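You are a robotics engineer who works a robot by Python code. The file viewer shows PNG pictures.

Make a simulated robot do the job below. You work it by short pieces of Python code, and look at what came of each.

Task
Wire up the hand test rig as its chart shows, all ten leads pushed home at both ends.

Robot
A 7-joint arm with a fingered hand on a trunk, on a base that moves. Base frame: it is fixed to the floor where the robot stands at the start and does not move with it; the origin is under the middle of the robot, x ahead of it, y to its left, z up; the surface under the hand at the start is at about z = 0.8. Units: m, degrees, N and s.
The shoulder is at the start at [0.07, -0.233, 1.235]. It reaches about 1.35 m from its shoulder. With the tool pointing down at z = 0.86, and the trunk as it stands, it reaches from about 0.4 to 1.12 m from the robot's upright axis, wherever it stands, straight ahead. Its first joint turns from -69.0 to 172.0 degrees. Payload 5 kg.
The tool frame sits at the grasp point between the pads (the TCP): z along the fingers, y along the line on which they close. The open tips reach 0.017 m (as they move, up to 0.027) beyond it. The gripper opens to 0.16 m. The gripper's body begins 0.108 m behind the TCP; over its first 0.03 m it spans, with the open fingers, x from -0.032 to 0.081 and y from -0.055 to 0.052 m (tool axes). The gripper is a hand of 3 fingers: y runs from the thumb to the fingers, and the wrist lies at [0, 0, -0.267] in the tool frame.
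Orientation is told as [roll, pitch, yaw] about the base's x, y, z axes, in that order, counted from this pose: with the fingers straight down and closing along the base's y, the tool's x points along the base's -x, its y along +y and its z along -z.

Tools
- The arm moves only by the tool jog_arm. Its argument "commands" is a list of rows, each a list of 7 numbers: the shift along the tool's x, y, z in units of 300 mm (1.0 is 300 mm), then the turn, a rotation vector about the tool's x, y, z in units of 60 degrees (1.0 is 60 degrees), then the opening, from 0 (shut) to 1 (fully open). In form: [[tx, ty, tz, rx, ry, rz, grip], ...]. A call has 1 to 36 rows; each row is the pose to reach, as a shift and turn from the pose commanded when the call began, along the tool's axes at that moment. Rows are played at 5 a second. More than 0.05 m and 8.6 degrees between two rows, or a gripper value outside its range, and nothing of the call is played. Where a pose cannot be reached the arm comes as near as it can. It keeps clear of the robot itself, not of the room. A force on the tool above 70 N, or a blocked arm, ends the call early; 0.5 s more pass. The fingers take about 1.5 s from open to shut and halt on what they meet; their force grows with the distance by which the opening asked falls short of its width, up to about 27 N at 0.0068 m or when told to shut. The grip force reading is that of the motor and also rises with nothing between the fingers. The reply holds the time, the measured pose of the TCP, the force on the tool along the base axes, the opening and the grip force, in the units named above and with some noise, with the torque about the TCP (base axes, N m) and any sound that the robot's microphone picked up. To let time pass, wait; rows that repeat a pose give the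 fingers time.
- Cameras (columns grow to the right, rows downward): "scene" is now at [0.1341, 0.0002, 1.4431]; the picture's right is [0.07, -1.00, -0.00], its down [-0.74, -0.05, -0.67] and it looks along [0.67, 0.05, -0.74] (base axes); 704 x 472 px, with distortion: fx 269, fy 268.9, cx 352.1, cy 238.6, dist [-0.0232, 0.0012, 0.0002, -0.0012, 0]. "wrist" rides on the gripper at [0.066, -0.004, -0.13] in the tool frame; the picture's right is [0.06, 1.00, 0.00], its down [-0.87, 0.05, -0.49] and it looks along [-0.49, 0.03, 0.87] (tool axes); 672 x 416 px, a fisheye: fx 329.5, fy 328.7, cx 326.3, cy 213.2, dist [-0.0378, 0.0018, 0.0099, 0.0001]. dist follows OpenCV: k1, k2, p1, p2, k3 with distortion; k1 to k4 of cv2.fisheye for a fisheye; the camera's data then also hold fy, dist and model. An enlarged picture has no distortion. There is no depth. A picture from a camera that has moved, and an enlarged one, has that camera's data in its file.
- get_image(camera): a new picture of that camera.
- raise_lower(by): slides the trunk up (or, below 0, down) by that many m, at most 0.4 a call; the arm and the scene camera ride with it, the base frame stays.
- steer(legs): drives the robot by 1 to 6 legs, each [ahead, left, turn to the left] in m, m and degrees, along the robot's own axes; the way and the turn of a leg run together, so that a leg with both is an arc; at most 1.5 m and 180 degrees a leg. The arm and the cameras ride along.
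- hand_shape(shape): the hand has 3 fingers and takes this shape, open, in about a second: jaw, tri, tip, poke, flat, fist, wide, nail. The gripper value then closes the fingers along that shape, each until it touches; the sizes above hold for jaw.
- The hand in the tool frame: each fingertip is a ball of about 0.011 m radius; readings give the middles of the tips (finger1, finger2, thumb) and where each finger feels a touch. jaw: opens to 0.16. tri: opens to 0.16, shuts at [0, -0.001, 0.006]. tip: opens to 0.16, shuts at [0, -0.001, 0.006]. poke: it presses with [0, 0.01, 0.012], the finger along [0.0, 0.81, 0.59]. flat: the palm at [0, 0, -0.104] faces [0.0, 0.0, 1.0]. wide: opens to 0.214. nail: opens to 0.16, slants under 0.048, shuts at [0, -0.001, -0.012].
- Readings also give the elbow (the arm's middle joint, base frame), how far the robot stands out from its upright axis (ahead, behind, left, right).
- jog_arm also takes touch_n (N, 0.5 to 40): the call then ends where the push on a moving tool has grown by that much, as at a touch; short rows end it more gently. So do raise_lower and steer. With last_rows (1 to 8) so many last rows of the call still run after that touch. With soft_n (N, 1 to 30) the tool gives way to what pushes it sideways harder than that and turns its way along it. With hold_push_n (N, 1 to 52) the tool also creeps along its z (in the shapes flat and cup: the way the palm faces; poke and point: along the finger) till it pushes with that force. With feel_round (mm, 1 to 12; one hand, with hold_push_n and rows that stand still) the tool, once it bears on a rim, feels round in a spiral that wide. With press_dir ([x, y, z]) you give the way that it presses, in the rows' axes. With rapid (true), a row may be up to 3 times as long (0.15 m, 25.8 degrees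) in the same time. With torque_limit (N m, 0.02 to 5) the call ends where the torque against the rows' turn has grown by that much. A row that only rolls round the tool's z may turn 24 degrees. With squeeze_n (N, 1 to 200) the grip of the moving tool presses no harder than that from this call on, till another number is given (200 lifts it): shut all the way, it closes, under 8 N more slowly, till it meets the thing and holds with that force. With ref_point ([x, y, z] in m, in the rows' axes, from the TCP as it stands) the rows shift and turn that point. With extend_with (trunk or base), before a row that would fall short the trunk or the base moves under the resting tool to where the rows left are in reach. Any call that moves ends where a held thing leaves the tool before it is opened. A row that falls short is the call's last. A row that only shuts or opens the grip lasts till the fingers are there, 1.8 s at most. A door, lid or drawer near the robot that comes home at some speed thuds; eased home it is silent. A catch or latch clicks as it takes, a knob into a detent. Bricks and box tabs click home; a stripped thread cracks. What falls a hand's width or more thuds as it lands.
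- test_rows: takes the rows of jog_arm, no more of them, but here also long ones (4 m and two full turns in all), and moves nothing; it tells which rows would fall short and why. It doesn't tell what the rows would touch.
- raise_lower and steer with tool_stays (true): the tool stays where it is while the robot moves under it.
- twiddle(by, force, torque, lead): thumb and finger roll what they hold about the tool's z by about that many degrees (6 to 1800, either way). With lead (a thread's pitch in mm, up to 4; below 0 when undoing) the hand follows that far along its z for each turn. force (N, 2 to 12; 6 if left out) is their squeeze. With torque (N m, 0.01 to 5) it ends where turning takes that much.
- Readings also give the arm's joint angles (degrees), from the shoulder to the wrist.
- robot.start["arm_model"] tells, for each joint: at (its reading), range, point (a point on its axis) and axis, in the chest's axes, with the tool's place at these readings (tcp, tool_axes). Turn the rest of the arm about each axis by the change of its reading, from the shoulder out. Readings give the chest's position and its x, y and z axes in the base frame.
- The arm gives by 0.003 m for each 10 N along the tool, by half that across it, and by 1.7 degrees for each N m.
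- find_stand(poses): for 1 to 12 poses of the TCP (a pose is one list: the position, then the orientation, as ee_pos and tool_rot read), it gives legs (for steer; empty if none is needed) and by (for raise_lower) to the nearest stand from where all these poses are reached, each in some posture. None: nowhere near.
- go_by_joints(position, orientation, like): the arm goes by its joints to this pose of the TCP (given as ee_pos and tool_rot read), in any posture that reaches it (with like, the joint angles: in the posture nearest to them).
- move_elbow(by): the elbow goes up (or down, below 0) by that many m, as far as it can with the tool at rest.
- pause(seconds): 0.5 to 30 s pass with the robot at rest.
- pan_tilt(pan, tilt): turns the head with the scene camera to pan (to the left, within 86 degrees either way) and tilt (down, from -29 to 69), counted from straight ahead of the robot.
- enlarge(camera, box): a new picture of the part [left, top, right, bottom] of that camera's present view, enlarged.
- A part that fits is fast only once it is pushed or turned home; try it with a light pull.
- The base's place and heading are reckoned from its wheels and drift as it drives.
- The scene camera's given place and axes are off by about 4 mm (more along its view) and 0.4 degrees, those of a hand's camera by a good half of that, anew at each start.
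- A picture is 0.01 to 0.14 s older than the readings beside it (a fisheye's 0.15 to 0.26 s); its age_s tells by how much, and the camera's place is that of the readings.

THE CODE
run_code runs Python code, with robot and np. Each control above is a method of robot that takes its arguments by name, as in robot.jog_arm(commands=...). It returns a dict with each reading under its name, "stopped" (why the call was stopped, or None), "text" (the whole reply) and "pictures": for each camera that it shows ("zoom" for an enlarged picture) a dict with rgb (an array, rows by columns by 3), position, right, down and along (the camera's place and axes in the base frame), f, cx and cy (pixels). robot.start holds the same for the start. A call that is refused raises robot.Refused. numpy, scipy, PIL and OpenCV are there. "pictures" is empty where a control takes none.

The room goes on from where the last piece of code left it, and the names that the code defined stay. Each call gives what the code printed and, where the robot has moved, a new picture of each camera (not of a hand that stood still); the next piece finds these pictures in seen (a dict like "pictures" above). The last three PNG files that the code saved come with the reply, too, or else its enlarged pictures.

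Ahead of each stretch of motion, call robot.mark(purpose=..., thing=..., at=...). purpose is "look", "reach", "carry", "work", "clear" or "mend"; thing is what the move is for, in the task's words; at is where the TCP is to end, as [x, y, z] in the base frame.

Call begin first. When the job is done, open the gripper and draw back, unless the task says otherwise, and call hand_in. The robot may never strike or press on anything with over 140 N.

Request:
begin()

```text
The code runs in /workdir/runs/start0.
time_s: 0.0
ee_pos: [0.6231, -0.3096, 1.1718]
tool_rot: [0.1, 0.0, 0.0]
ft_force: [0.3, 0.9, 0.2]
torque: [0.02, 0.0, -0.01]
finger_gap: 0.1599
grasp_force: 0.1
shape: jaw
fingertips: [[0.0155, 0.0897, 0.0068], [-0.0144, 0.09, 0.0063], [0.0001, -0.092, 0.0054]]
joint angles: [-18.7, 146.4, 27.1, 120.8, -54.2, 40.6, 68.1]
elbow: [0.2541, -0.529, 1.6769]
trunk travel left (down, up): [-0.625, 0.315]
robot x, y, heading: [0.0011, -0.0028, -0.0]
stands out: [0.685, 0.28, 0.28, 0.632]
chest position: [0.004, -0.0057, 1.235]
chest axes: [[1.0, 0.0, -0.0031], [0.0, 1.0, 0.004], [0.0031, -0.004, 1.0]]
head pan, tilt: [4.3, 47.8]
at 0 s; pictures: scene, wrist
```

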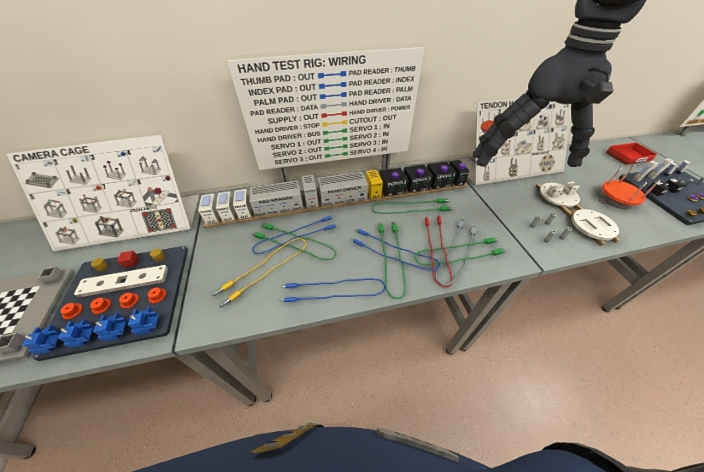

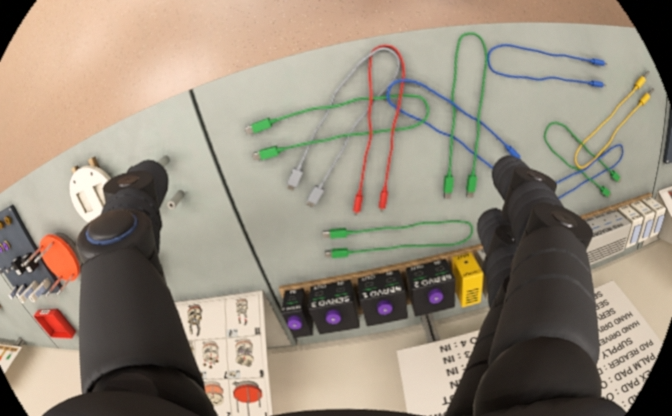

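```python
print(robot.start.keys())
print(robot.start['text'])
print(robot.start['arm_model'])
for k,v in robot.start['pictures'].items():
    print(k,{a:b for a,b in v.items() if a!='rgb'})
r=robot.enlarge(camera='scene',box=[220,40,440,180])
r=robot.enlarge(camera='scene',box=[190,160,340,240])
r=robot.enlarge(camera='scene',box=[330,140,480,220])
print(r['text'])
print({a:b for a,b in r['pictures']['zoom'].items() if a!='rgb'}, r['pictures']['zoom']['rgb'].shape)
```

```text
dict_keys(['stopped', 'text', 'time_s', 'ee_pos', 'tool_rot', 'ft_force', 'torque', 'finger_gap', 'grasp_force', 'shape', 'fingertips', 'joint angles', 'elbow', 'trunk travel left (down, up)', 'robot x, y, heading', 'stands out', 'chest position', 'chest axes', 'head pan, tilt', 'pictures', 'arm_model'])
time_s: 0.0
ee_pos: [0.6231, -0.3096, 1.1718]
tool_rot: [0.1, 0.0, 0.0]
ft_force: [0.3, 0.9, 0.2]
torque: [0.02, 0.0, -0.01]
finger_gap: 0.1599
grasp_force: 0.1
shape: jaw
fingertips: [[0.0155, 0.0897, 0.0068], [-0.0144, 0.09, 0.0063], [0.0001, -0.092, 0.0054]]
joint angles: [-18.7, 146.4, 27.1, 120.8, -54.2, 40.6, 68.1]
elbow: [0.2541, -0.529, 1.6769]
trunk travel left (down, up): [-0.625, 0.315]
robot x, y, heading: [0.0011, -0.0028, -0.0]
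stands out: [0.685, 0.28, 0.28, 0.632]
chest position: [0.004, -0.0057, 1.235]
chest axes: [[1.0, 0.0, -0.0031], [0.0, 1.0, 0.004], [0.0031, -0.004, 1.0]]
head pan, tilt: [4.3, 47.8]
{'at': [-18.74, 146.43, 27.11, 120.76, -54.23, 40.64, 68.11], 'range': [[-66.0, 170.0], [-23.0, 147.0], [-147.0, 147.0], [2.0, 144.0], [-84.0, 84.0], [-115.0, 115.0], [-172.0, 172.0]], 'point': [[0.0662, -0.1403, 0.0013], [0.0662, -0.2282, 0.0017], [0.1108, -0.3208, 0.1351], [0.2499, -0.5227, 0.4448], [0.5556, -0.2756, 0.281], [0.613, -0.299, 0.2099], [0.6133, -0.2995, 0.1549]], 'axis': [[0.0, -1.0, 0.004], [-0.948, 0.0013, 0.3183], [0.2652, -0.5498, 0.7921], [-0.2753, 0.7441, 0.6087], [0.7004, -0.2784, 0.6572], [0.3734, 0.9277, -0.0049], [0.0054, -0.0075, -1.0]], 'slides': [False, False, False, False, False, False, False], 'tcp': [0.6144, -0.301, -0.0568], 'tool_axes': [[-1.0, 0.0006, -0.0054], [0.0006, 1.0, -0.0075], [0.0054, -0.0075, -1.0]]}
scene {'position': array([1.3410e-01, 2.0000e-04, 1.4431e+00]), 'right': array([ 0.0745, -0.9972, -0.0043]), 'down': array([-0.741 , -0.0525, -0.6694]), 'along': array([ 0.6673,  0.053 , -0.7429]), 'f': 269.0, 'cx': 352.1, 'cy': 238.6, 'fy': 268.9, 'dist': array([-0.0232,  0.0012,  0.0002, -0.0012,  0.    ]), 'model': 'radial', 'age_s': 0.022}
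wrist {'position': array([ 0.5577, -0.3151,  1.3014]), 'right': array([-6.160e-02,  9.981e-01,  9.000e-04]), 'down': array([0.8692, 0.0533, 0.4915]), 'along': array([ 0.4905,  0.0312, -0.8709]), 'f': 329.5, 'cx': 326.3, 'cy': 213.2, 'fy': 328.7, 'dist': array([-0.0378,  0.0018,  0.0099,  0.0001]), 'model': 'fisheye', 'age_s': 0.196}
4.65 times; it has an f, cx and cy of its own
{'position': array([1.3410e-01, 2.0000e-04, 1.4431e+00]), 'right': array([ 0.0745, -0.9972, -0.0043]), 'down': array([-0.741 , -0.0525, -0.6694]), 'along': array([ 0.6673,  0.053 , -0.7429]), 'f': 1250.9, 'cx': 102.9, 'cy': 511.7, 'age_s': 0.022} (474, 704, 3)
at 0 s; pictures: 002_zoom.png, 003_zoom.png, 004_zoom.png
```

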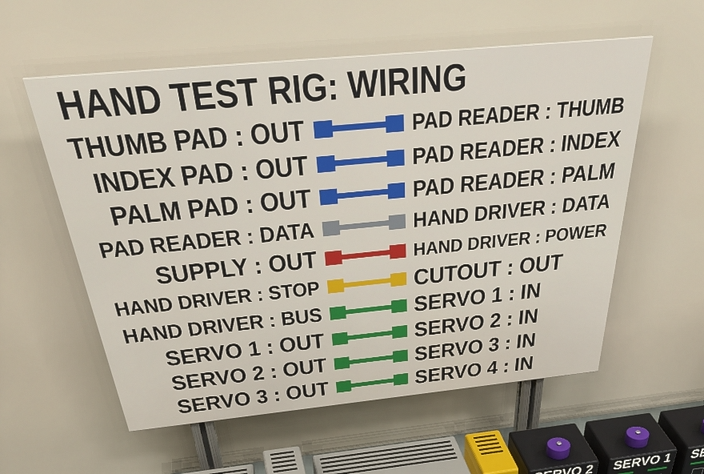

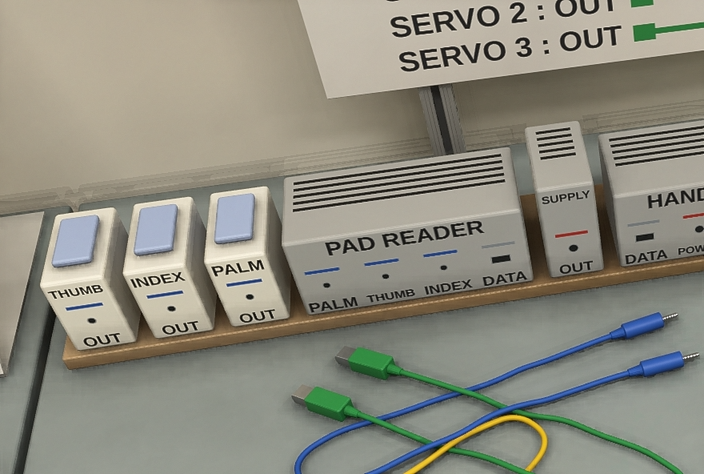

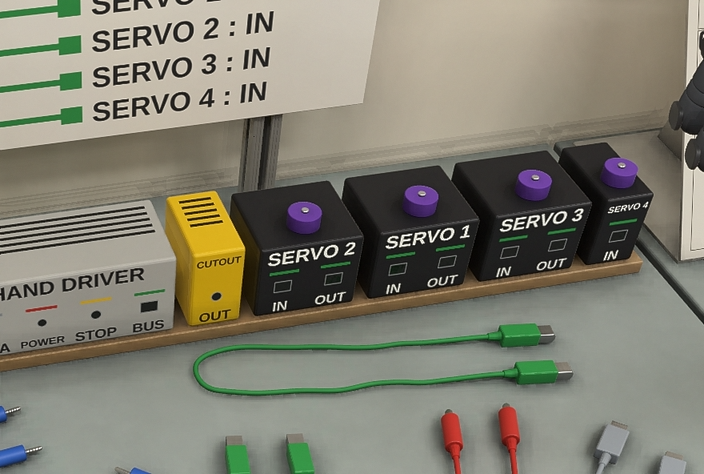

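```python
Z={}
Z['a']=robot.enlarge(camera='scene',box=[200,205,350,315])['pictures']['zoom']
Z['b']=robot.enlarge(camera='scene',box=[345,190,515,305])['pictures']['zoom']
Z['c']=robot.enlarge(camera='scene',box=[270,250,400,320])['pictures']['zoom']
import os; print(os.listdir('.'))
```

```text
['now.json', '.link', '.new', '.mark', '.shown', 'printed.txt', 'pics']
at 0 s; pictures: 005_zoom.png, 006_zoom.png, 007_zoom.png
```

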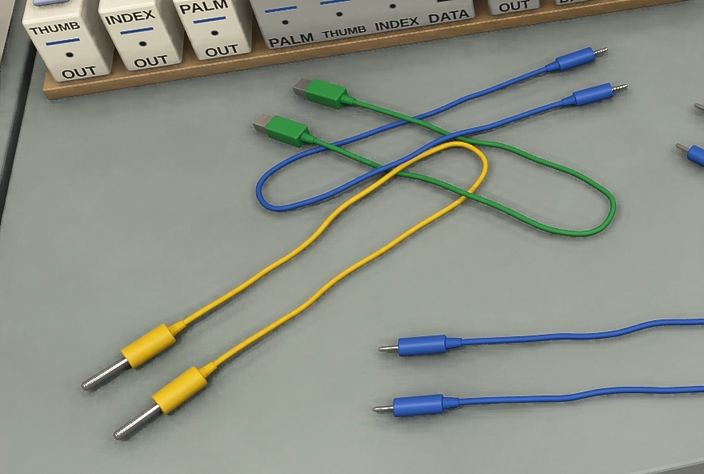

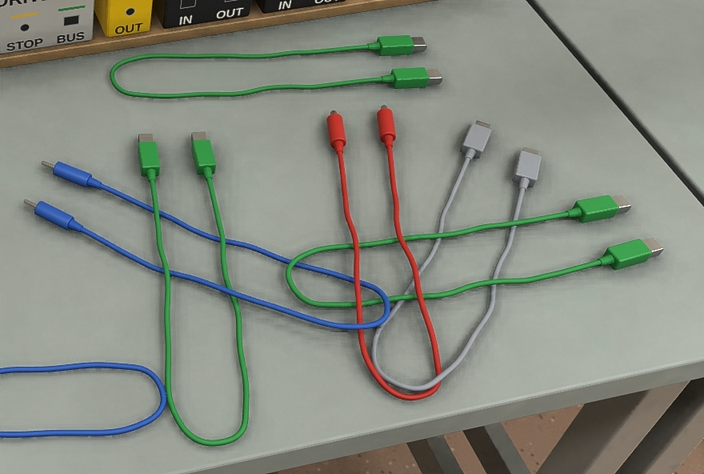

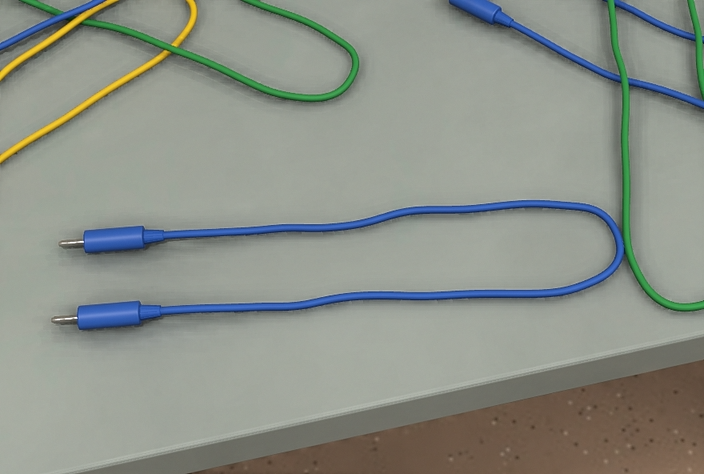

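```python
import cv2, json
from PIL import Image
from scipy.spatial.transform import Rotation as Rot
np.set_printoptions(precision=4,suppress=True,linewidth=160)
def camR(p): return np.array([p['right'],p['down'],p['along']]).T
def ray(p,uv):
    uv=np.array(uv,float).reshape(-1,2)
    f=p['f']; fy=p.get('fy',f)
    K=np.array([[f,0,p['cx']],[0,fy,p['cy']],[0,0,1.]])
    m=p.get('model')
    if m=='fisheye':
        n=cv2.fisheye.undistortPoints(uv.reshape(-1,1,2),K,np.array(p['dist'],float)).reshape(-1,2)
    elif m=='radial':
        n=cv2.undistortPoints(uv.reshape(-1,1,2),K,np.array(p['dist'],float)).reshape(-1,2)
    else:
        n=(uv-[p['cx'],p['cy']])/[f,fy]
    d=np.c_[n,np.ones(len(n))]@camR(p).T
    d/=np.linalg.norm(d,axis=1)[:,None]
    return d if len(d)>1 else d[0]
def onz(p,uv,z):
    d=ray(p,uv); o=np.array(p['position'])
    t=(z-o[2])/d[...,2]
    return o+d*np.expand_dims(t,-1)
def proj(p,P):
    P=np.array(P,float).reshape(-1,3)
    c=(P-np.array(p['position']))@camR(p)
    f=p['f']; fy=p.get('fy',f)
    K=np.array([[f,0,p['cx']],[0,fy,p['cy']],[0,0,1.]])
    m=p.get('model')
    if m=='fisheye':
        u,_=cv2.fisheye.projectPoints(c.reshape(-1,1,3),np.zeros(3),np.zeros(3),K,np.array(p['dist'],float))
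    elif m=='radial':
        u,_=cv2.projectPoints(c.reshape(-1,1,3),np.zeros(3),np.zeros(3),K,np.array(p['dist'],float))
    else:
        u=c[:,:2]/c[:,2:]*[f,fy]+[p['cx'],p['cy']]
    u=u.reshape(-1,2)
    return u if len(u)>1 else u[0]
def tri(obs):
    A=np.zeros((3,3));b=np.zeros(3)
    for p,uv in obs:
        d=ray(p,uv);M=np.eye(3)-np.outer(d,d);A+=M;b+=M@np.array(p['position'])
    X=np.linalg.solve(A,b)
    res=[np.linalg.norm(np.cross(X-np.array(p['position']),ray(p,uv))) for p,uv in obs]
    return X,np.array(res)
def zoom(cam,cx,cy,w=None):
    W,H=(704,472) if cam=='scene' else (672,416)
    if w is None: w=W/6
    h=w*H/W
    l=min(max(cx-w/2,0),W-w);t=min(max(cy-h/2,0),H-h)
    return robot.enlarge(camera=cam,box=[int(l),int(t),int(l+w+.99),int(t+h+.99)])['pictures']['zoom']
def save(im,name,s=1):
    if isinstance(im,dict): im=im['rgb']
    im=np.array(im)
    if s!=1: im=cv2.resize(im,None,fx=s,fy=s,interpolation=cv2.INTER_CUBIC)
    Image.fromarray(im).save(name)
S0=robot.start['pictures']['scene'];W0=robot.start['pictures']['wrist']
Z['r1']=zoom('scene',250,205);Z['r2']=zoom('scene',340,192);Z['r3']=zoom('scene',425,180)
for k in ['r1','r2','r3']: print(Z[k]['rgb'].shape, Z[k]['f']); save(Z[k],k+'.png',2)
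```

```text
(474, 704, 3) 1578.2
(474, 704, 3) 1586.6
(474, 704, 3) 1573.2
at 0 s; pictures: r1.png, r2.png, r3.png
```

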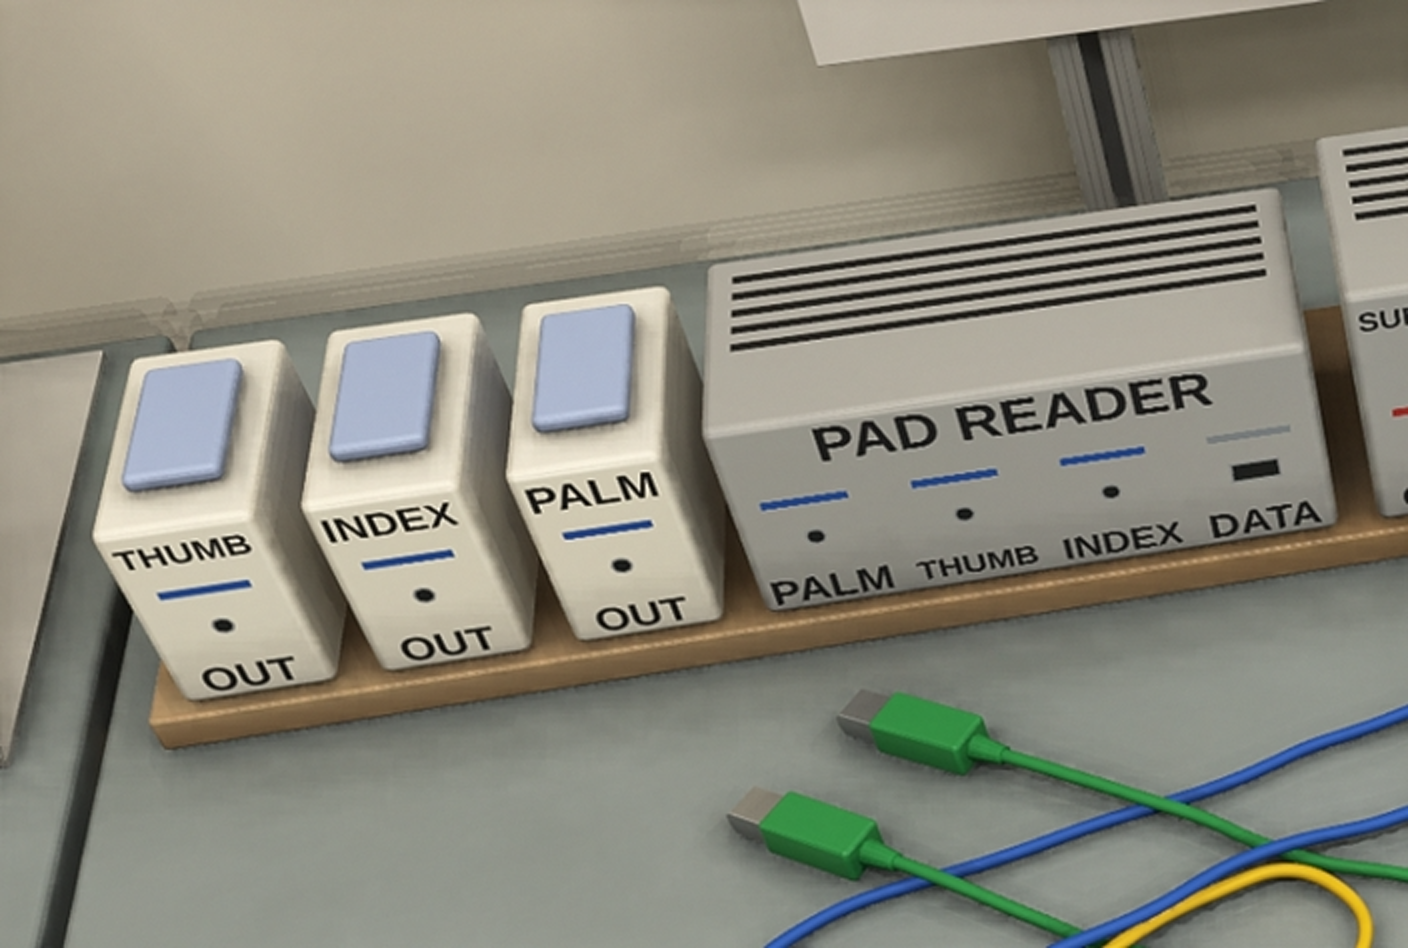

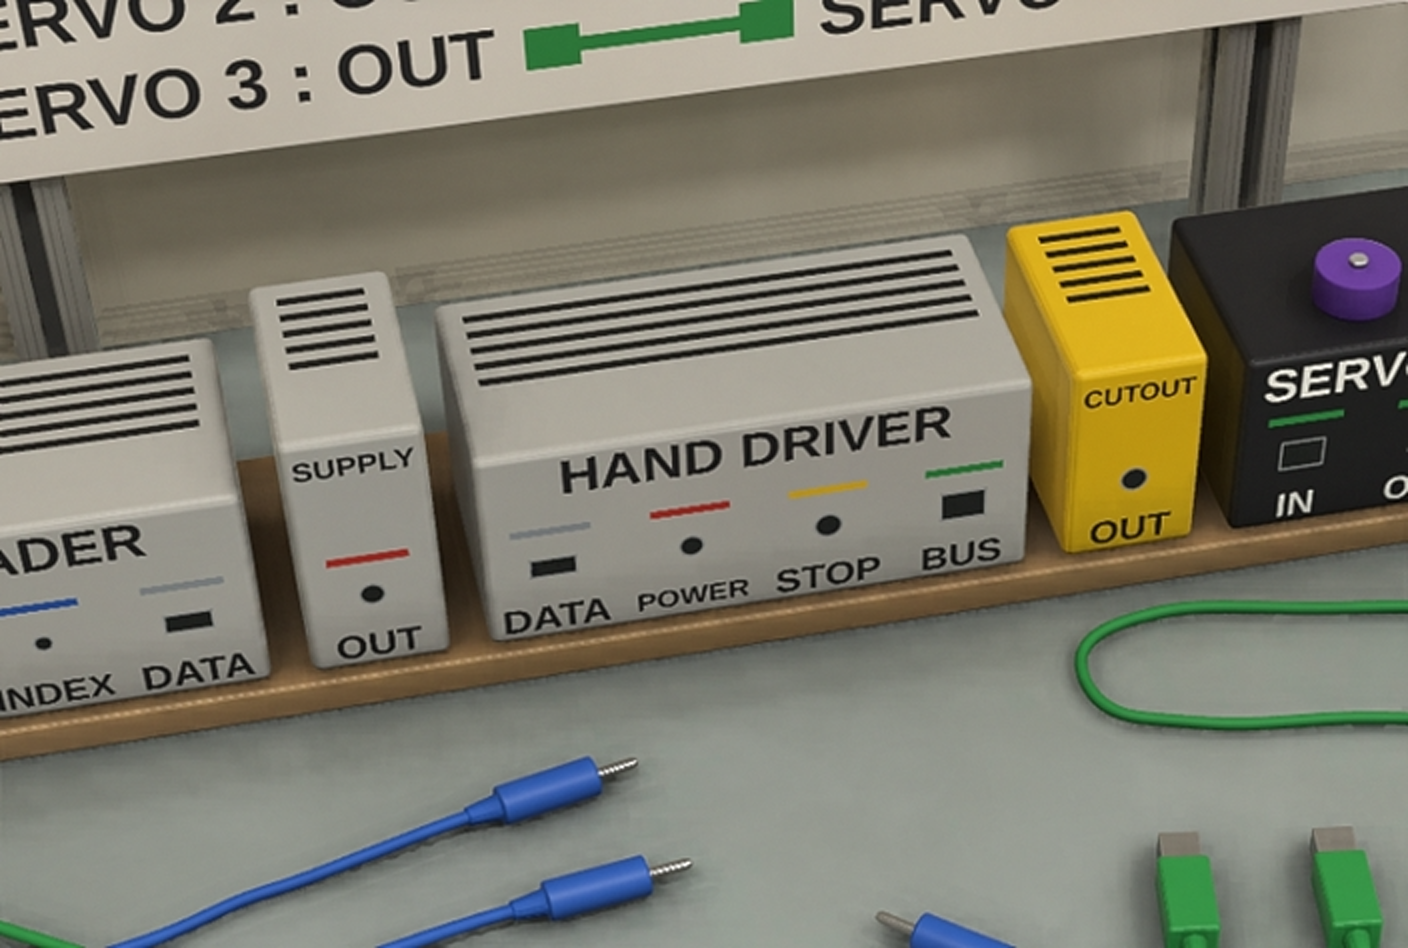

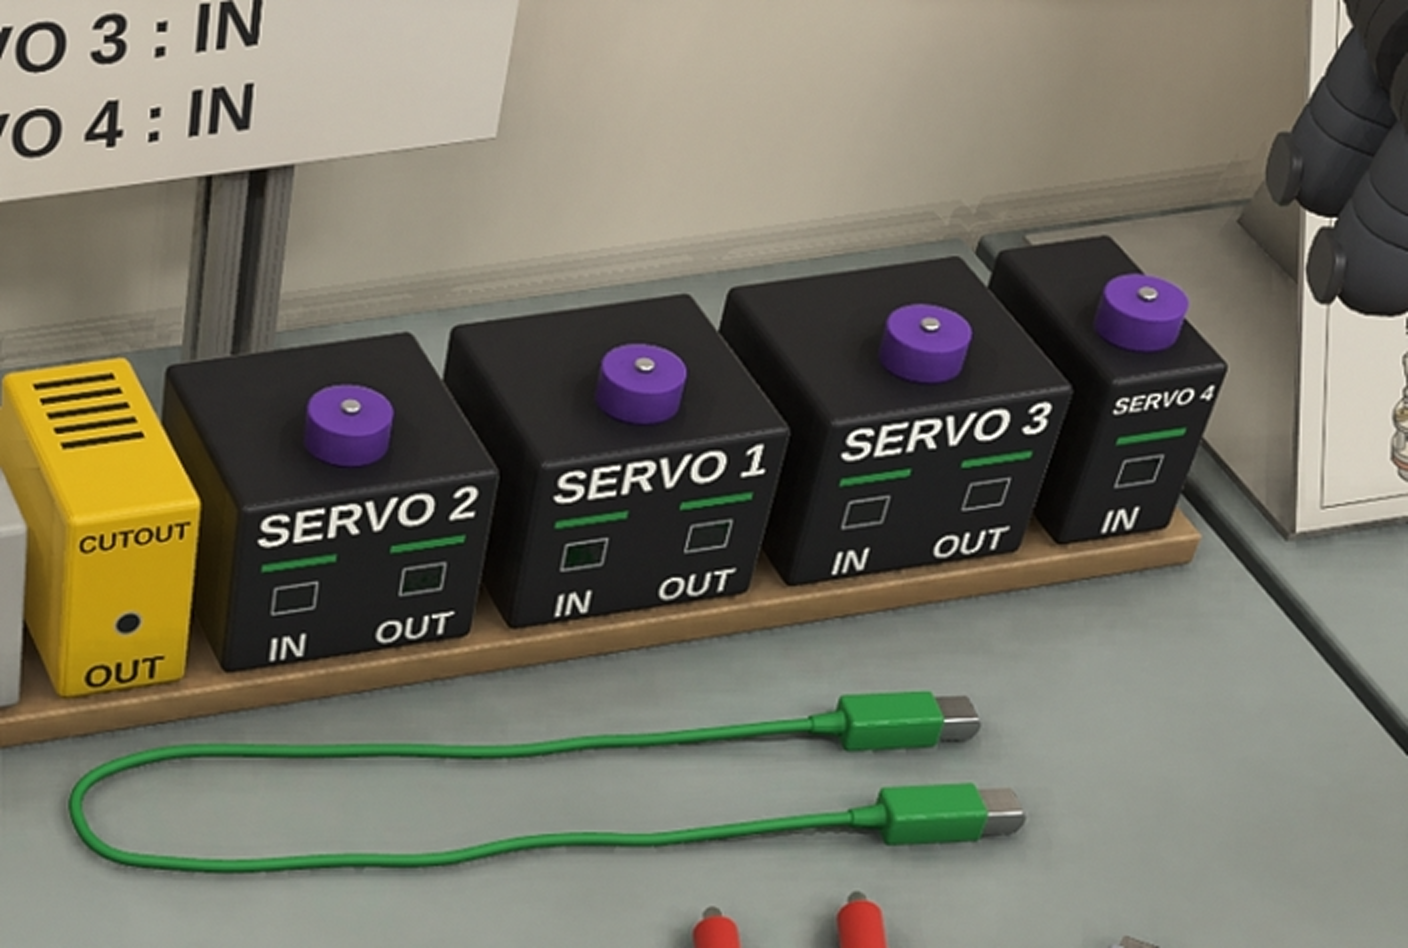

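```python
Z['w1']=zoom('wrist',330,170,200);Z['w2']=zoom('wrist',390,280,230);Z['w3']=zoom('wrist',570,130,200)
for k in ['w1','w2','w3']: print(Z[k]['rgb'].shape, {a:b for a,b in Z[k].items() if a!='rgb'}); save(Z[k],k+'.png',2)
```

```text
(672, 672, 3) {'position': array([ 0.5577, -0.3151,  1.3014]), 'right': array([-0.0616,  0.9981,  0.0009]), 'down': array([0.8692, 0.0533, 0.4915]), 'along': array([ 0.4905,  0.0312, -0.8709]), 'f': 1026.0, 'cx': 322.5, 'cy': 483.0, 'age_s': 0.196}
(672, 672, 3) {'position': array([ 0.5577, -0.3151,  1.3014]), 'right': array([-0.0616,  0.9981,  0.0009]), 'down': array([0.8692, 0.0533, 0.4915]), 'along': array([ 0.4905,  0.0312, -0.8709]), 'f': 807.8, 'cx': 135.9, 'cy': 134.5, 'age_s': 0.196}
(672, 672, 3) {'position': array([ 0.5577, -0.3151,  1.3014]), 'right': array([-0.0616,  0.9981,  0.0009]), 'down': array([0.8692, 0.0533, 0.4915]), 'along': array([ 0.4905,  0.0312, -0.8709]), 'f': 323.9, 'cx': -22.7, 'cy': 694.4, 'age_s': 0.196}
at 0 s; pictures: w1.png, w2.png, w3.png
```

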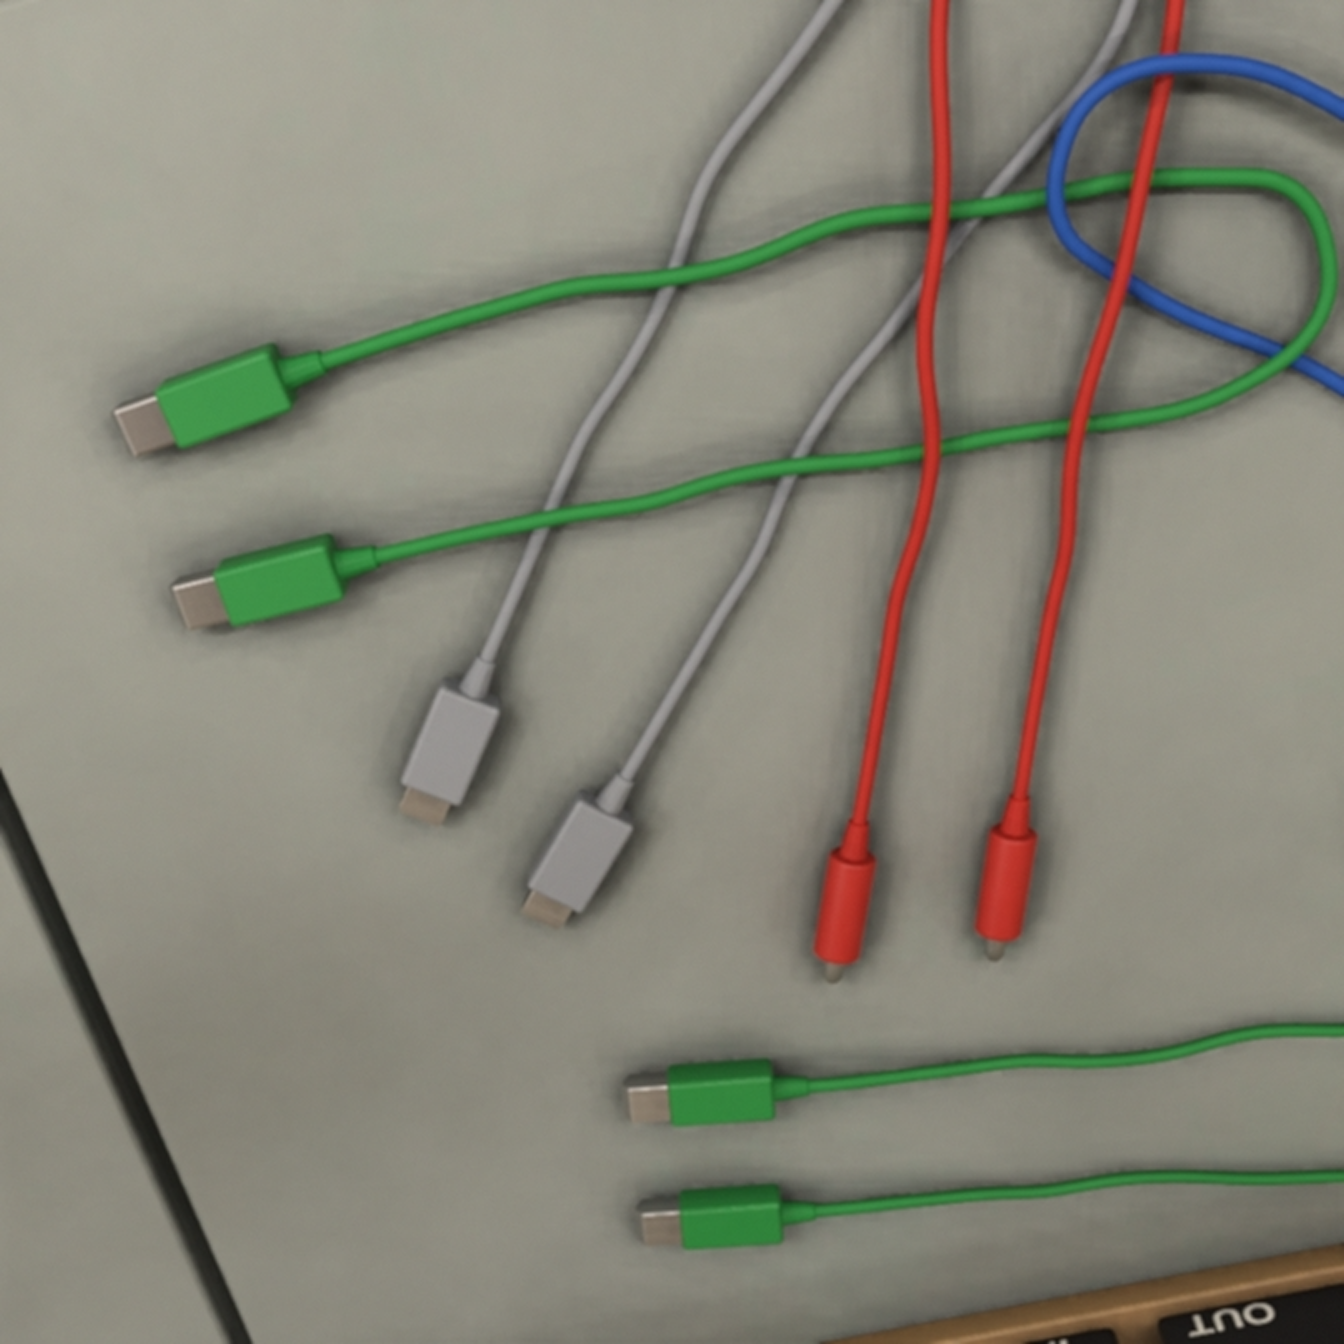

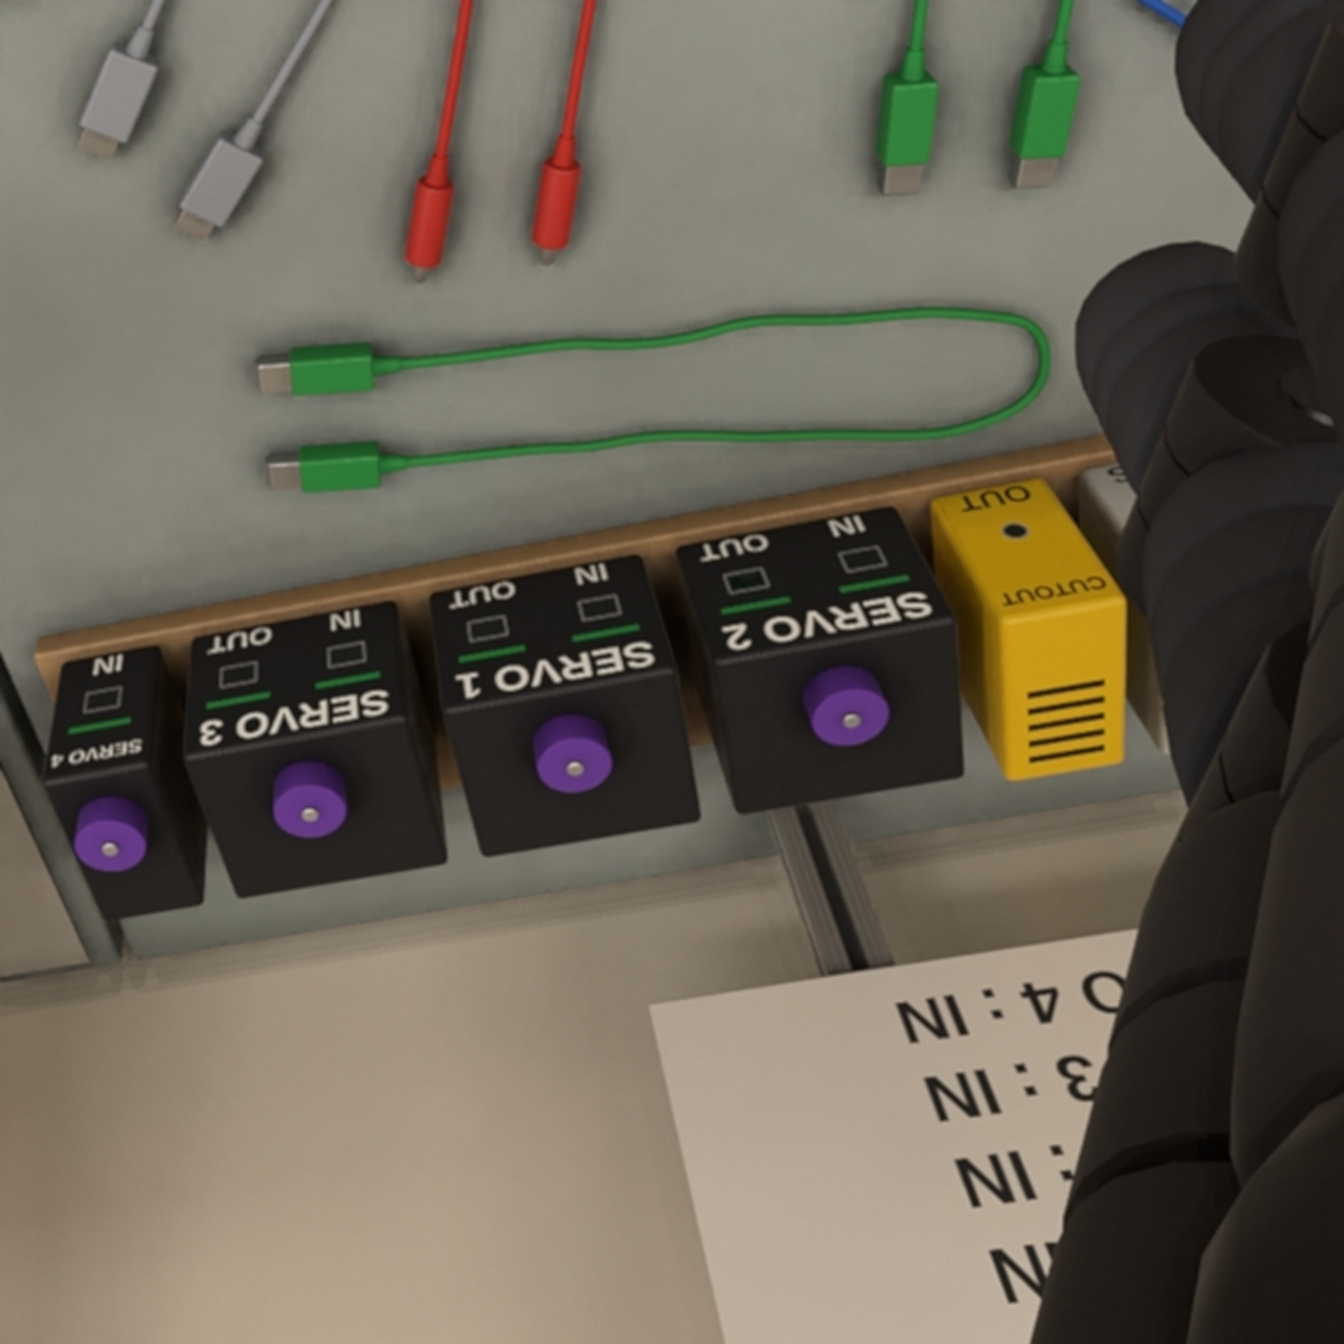

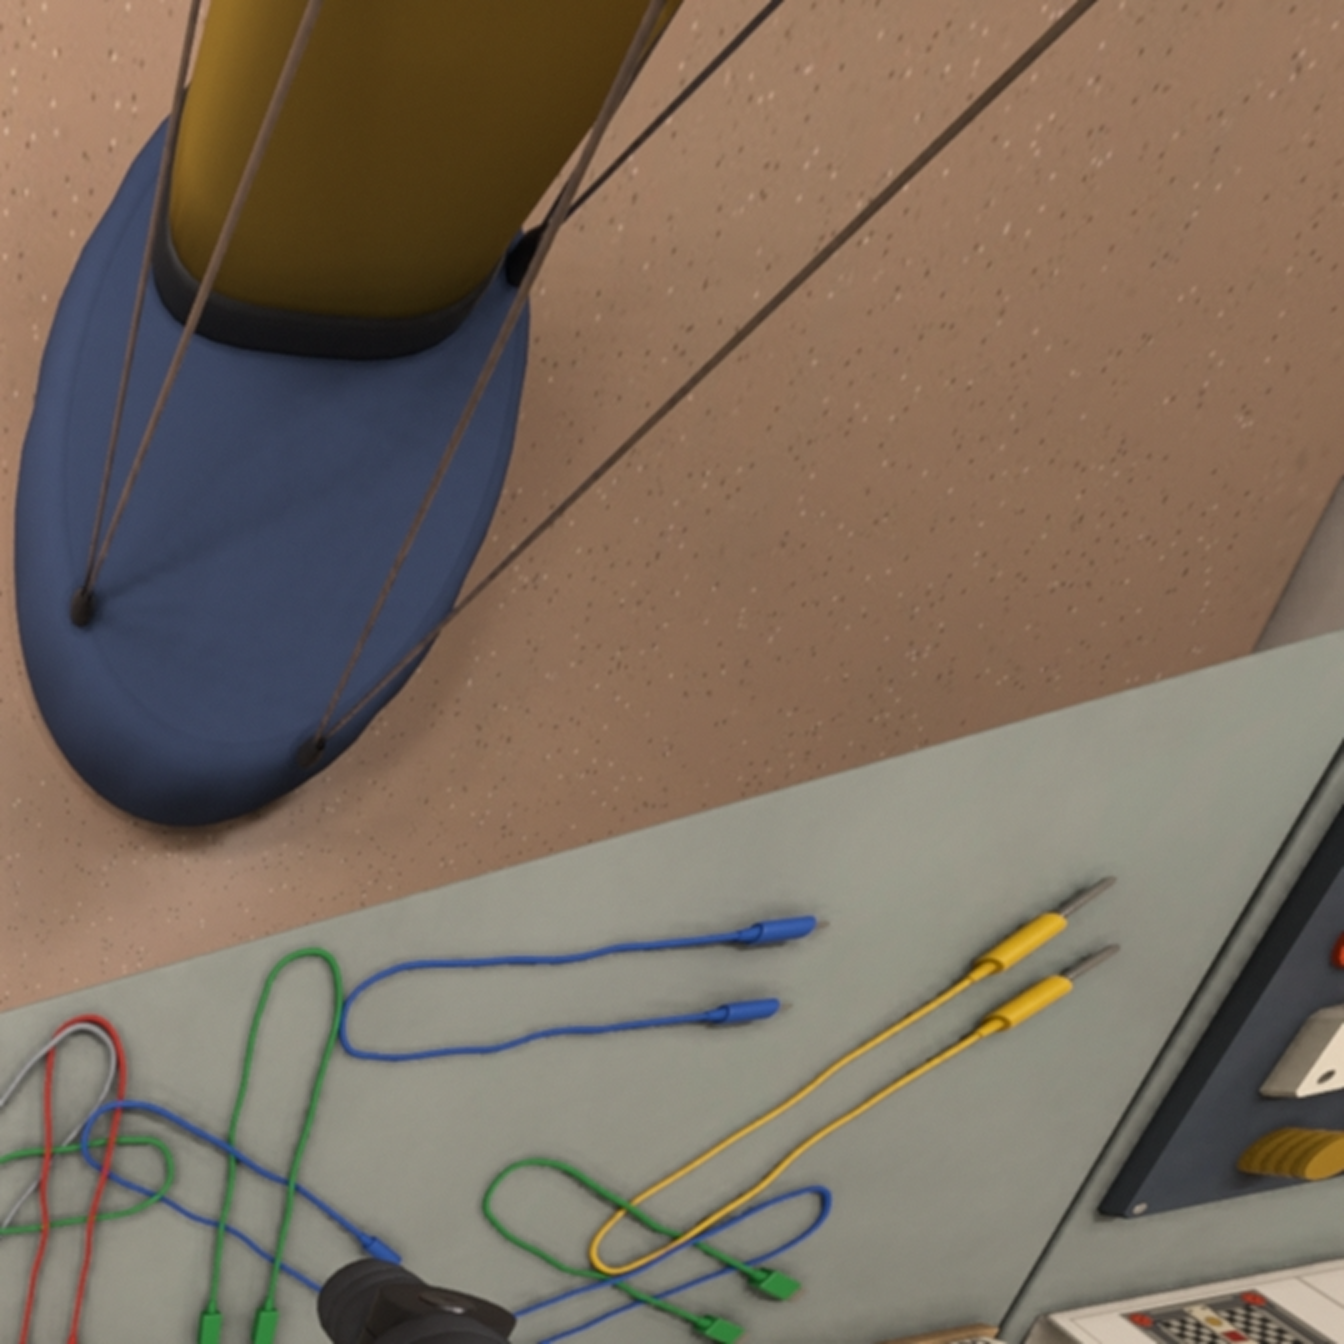

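```python
def h(u): return (np.array(u,float)+0.5)/2-0.5
pairs={'cutout':((128,623),(1015,531)),'s2in':((295,598),(862,559)),'s2out':((422,578),(746,580)),'s1in':((584,553),(600,607)),'s1out':((708,535),(488,628)),'s3in':((865,512),(347,654)),'s3out':((986,493),(238,674)),'s4in':((1139,470),(103,699)),
'k2':((350,406),(851,720)),'k1':((644,365),(575,768)),'k3':((930,324),(310,814)),'k4':((1147,293),(110,849)),
'gA':((812,723),(408,463)),'gB':((852,817),(400,365)),'red1':((712,911),(548,259)),'red2':((857,896),(421,277)),'boardcorner':((1199,535),(37,655))}
for k,(a,b) in pairs.items():
    print(k,*tri([(Z['r3'],h(a)),(Z['w2'],h(b))]))
```

```text
cutout [ 0.907  -0.0261  0.8402] [0.002 0.002]
s2in [ 0.924  -0.0774  0.8392] [0.0019 0.0019]
s2out [ 0.9371 -0.1171  0.8386] [0.0017 0.0017]
s1in [ 0.9538 -0.1685  0.8381] [0.0015 0.0015]
s1out [ 0.9675 -0.2086  0.837 ] [0.0016 0.0016]
s3in [ 0.9851 -0.2604  0.8355] [0.0016 0.0016]
s3out [ 0.9994 -0.3012  0.8342] [0.0013 0.0013]
s4in [ 1.0166 -0.3532  0.8333] [0.0013 0.0013]
k2 [ 0.9549 -0.0897  0.8887] [0.0021 0.0021]
k1 [ 0.9857 -0.1812  0.8869] [0.0021 0.0021]
k3 [ 1.0166 -0.2733  0.8852] [0.0019 0.0019]
k4 [ 1.0422 -0.3459  0.8831] [0.0018 0.0018]
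gA [ 0.9172 -0.2418  0.8039] [0.0016 0.0016]
gB [ 0.875  -0.2488  0.8023] [0.0012 0.0012]
red1 [ 0.8266 -0.2013  0.8049] [0.0007 0.0007]
red2 [ 0.8371 -0.245   0.804 ] [0.0007 0.0007]
boardcorner [ 1.0227 -0.3826  0.8042] [0.0011 0.0011]
at 0 s; pictures: none, as the robot has not moved
```

```python
print('table corners',onz(S0,[(176,354),(541,274),(199,197),(467,185)],0.80))
pl={'B1':((399,347),(446,344),(394,406),(442,404)),'Y':((128,358),(170,331),(158,404),(202,375)),'G1':((311,90),(345,98),(270,126),(304,135)),'B2':((593,55),(558,64),(611,91),(576,99))}
pr={'G3':((411,44),(380,46),(427,76),(393,78)),'G2':((147,143),(151,170),(201,140),(206,168)),'B3':((55,168),(89,180),(37,207),(72,222)),'R':((334,113),(338,142),(385,108),(388,137)),'Gy':((482,127),(472,152),(531,154),(525,179)),'G4':((614,204),(581,210),(647,249),(612,258))}
PL={}
for zk,dd in (('a',pl),('b',pr)):
    for k,v in dd.items():
        P=onz(Z[zk],v,0.807)
        for i in (0,1):
            f,b=P[2*i],P[2*i+1]; d=f-b
            PL[k+'ab'[i]]=((f+b)/2,np.degrees(np.arctan2(d[1],d[0])))
            print(k+'ab'[i],(f+b)/2,'len %.4f yaw %.1f'%(np.linalg.norm(d),PL[k+'ab'[i]][1]))
Z['p1']=zoom('wrist',335,240,70);Z['p2']=zoom('wrist',305,190,70);Z['p3']=zoom('wrist',260,140,70)
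for k in ['p1','p2','p3']: print(Z[k]['f']); save(Z[k],k+'.png',1)
```

```text
table corners [[ 0.3188  0.4309  0.8   ]
 [ 0.6127 -0.5114  0.8   ]
 [ 0.8823  0.6393  0.8   ]
 [ 1.0275 -0.3847  0.8   ]]
B1a [0.5197 0.2002 0.807 ] len 0.0301 yaw 98.4
B1b [0.4773 0.1933 0.807 ] len 0.0296 yaw 96.8
Ya [0.5079 0.3766 0.807 ] len 0.0291 yaw 138.4
Yb [0.4773 0.3446 0.807 ] len 0.0297 yaw 137.7
G1a [0.7387 0.3251 0.807 ] len 0.0296 yaw 76.9
G1b [0.6985 0.3451 0.807 ] len 0.0294 yaw 75.7
B2a [0.7905 0.1382 0.807 ] len 0.0292 yaw -65.2
B2b [0.7521 0.1189 0.807 ] len 0.0280 yaw -67.9
G3a [ 0.9147 -0.2658  0.807 ] len 0.0284 yaw -80.4
G3b [ 0.8722 -0.272   0.807 ] len 0.0302 yaw -81.1
G2a [ 0.7598 -0.0464  0.807 ] len 0.0306 yaw 6.2
G2b [ 0.7658 -0.0905  0.807 ] len 0.0318 yaw 5.5
B3a [0.7358 0.015  0.807 ] len 0.0299 yaw 67.9
B3b [0.6919 0.0264 0.807 ] len 0.0310 yaw 64.2
Ra [ 0.8045 -0.2011  0.807 ] len 0.0346 yaw -0.9
Rb [ 0.8135 -0.2437  0.807 ] len 0.0351 yaw -4.0
Gya [ 0.7983 -0.3149  0.807 ] len 0.0332 yaw -24.8
Gyb [ 0.77   -0.3495  0.807 ] len 0.0307 yaw -21.2
G4a [ 0.7293 -0.3932  0.807 ] len 0.0283 yaw -73.3
G4b [ 0.6835 -0.4044  0.807 ] len 0.0305 yaw -69.4
2506.8
2506.8
2506.8
at 0 s; pictures: p1.png, p2.png, p3.png
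```

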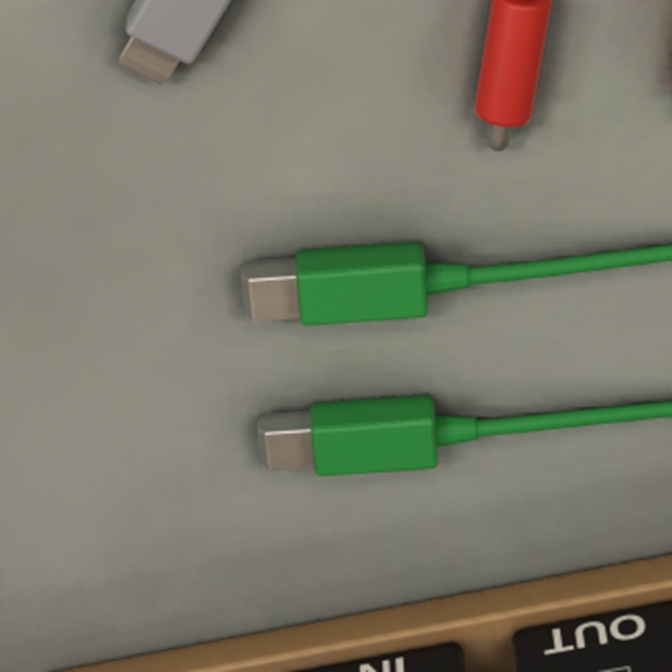

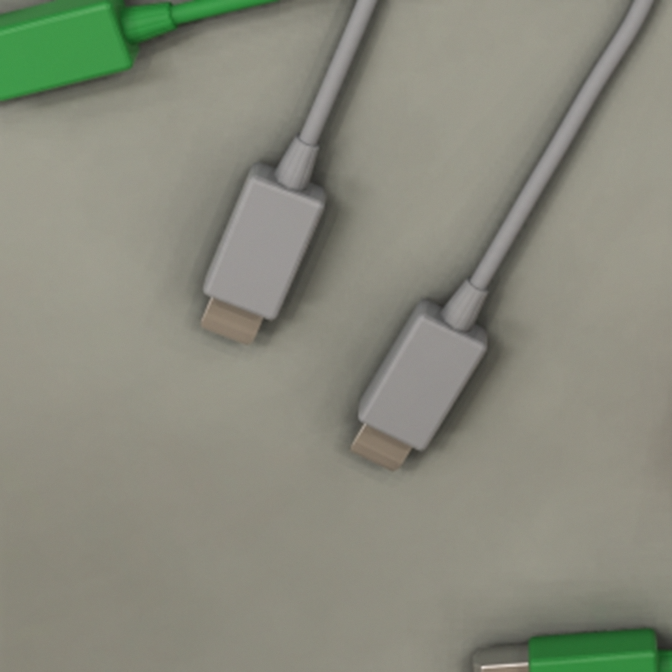

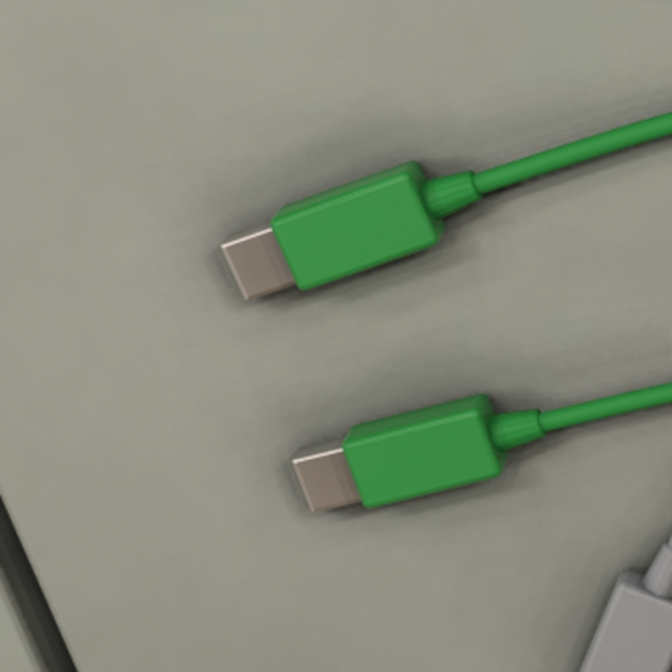

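```python
R0=np.diag([-1.,1,-1])
def rpy2R(r): return Rot.from_euler('xyz',r,degrees=True).as_matrix()@R0
def R2rpy(R): return Rot.from_matrix(R@R0.T).as_euler('xyz',degrees=True)
AM=robot.start['arm_model']
def fk(q,ch=None):
    ch=ch or robot.start
    R=np.eye(3);t=np.zeros(3);pts=[];axs=[]
    for i in range(7):
        a=np.array(AM['axis'][i]);a=a/np.linalg.norm(a);p=np.array(AM['point'][i])
        pts.append(R@p+t);axs.append(R@a)
        Ri=Rot.from_rotvec(a*np.radians(q[i]-AM['at'][i])).as_matrix()
        t=R@(p-Ri@p)+t;R=R@Ri
    C=np.array(ch['chest axes']).T;c=np.array(ch['chest position'])
    return C@(R@np.array(AM['tcp'])+t)+c, C@R@np.array(AM['tool_axes']).T, np.array(pts)@C.T+c, np.array(axs)@C.T
print(fk(AM['at'])[:3])
TH=18.5
n=np.array([np.cos(np.radians(TH)),np.sin(np.radians(TH)),0]);lft=np.array([-n[1],n[0],0])
names=['thumb','index','palm','rpalm','rthumb','rindex','rdata','supply','ddata','power','stop','bus','cutout','s2in','s2out','s1in','s1out','s3in','s3out','s4in']
ss=[0,.054,.108,.162,.204,.246,.288,.342,.396,.438,.480,.522,.576,.630,.672,.726,.768,.822,.864,.918]
SK={k:np.array([0.907,-0.0261,0.840])+lft*(0.576-s) for k,s in zip(names,ss)}
for k in ['thumb','rdata']: print(k,SK[k],proj(Z['r1'],SK[k])*2)
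for lean in (0,20):
    print(lean,robot.find_stand(poses=[list(SK[k]-0.02*n)+[0,-lean,TH] for k in ['thumb','rdata','cutout','s4in']])['text'])
    L=[list(v[0])+[0,-lean,v[1]] for v in PL.values()]
    print(robot.find_stand(poses=L[:10])['text'],robot.find_stand(poses=L[10:])['text'])
```

```text
(array([ 0.6182, -0.3065,  1.1751]), array([[-1.    ,  0.0006,  0.0023],
       [ 0.0006,  1.    , -0.0035],
       [-0.0023, -0.0035, -1.    ]]), array([[ 0.0702, -0.146 ,  1.2355],
       [ 0.0702, -0.2339,  1.2356],
       [ 0.1152, -0.327 ,  1.3685],
       [ 0.2553, -0.5302,  1.6769],
       [ 0.5605, -0.2824,  1.5132],
       [ 0.6177, -0.3055,  1.4418],
       [ 0.6178, -0.3058,  1.3868]]))
thumb [0.7242 0.5201 0.84  ] [195.6595 650.4086]
rdata [0.8156 0.247  0.84  ] [1244.7058  477.6812]
0 legs: [[0.15, 0.075, 0.0]]
by: 0.0
legs: []
by: 0.0 legs: []
by: 0.0
20 legs: [[0.0, 0.0, 15.0]]
by: 0.0
legs: []
by: 0.0 legs: []
by: 0.0
at 0 s; pictures: scene, wrist
```

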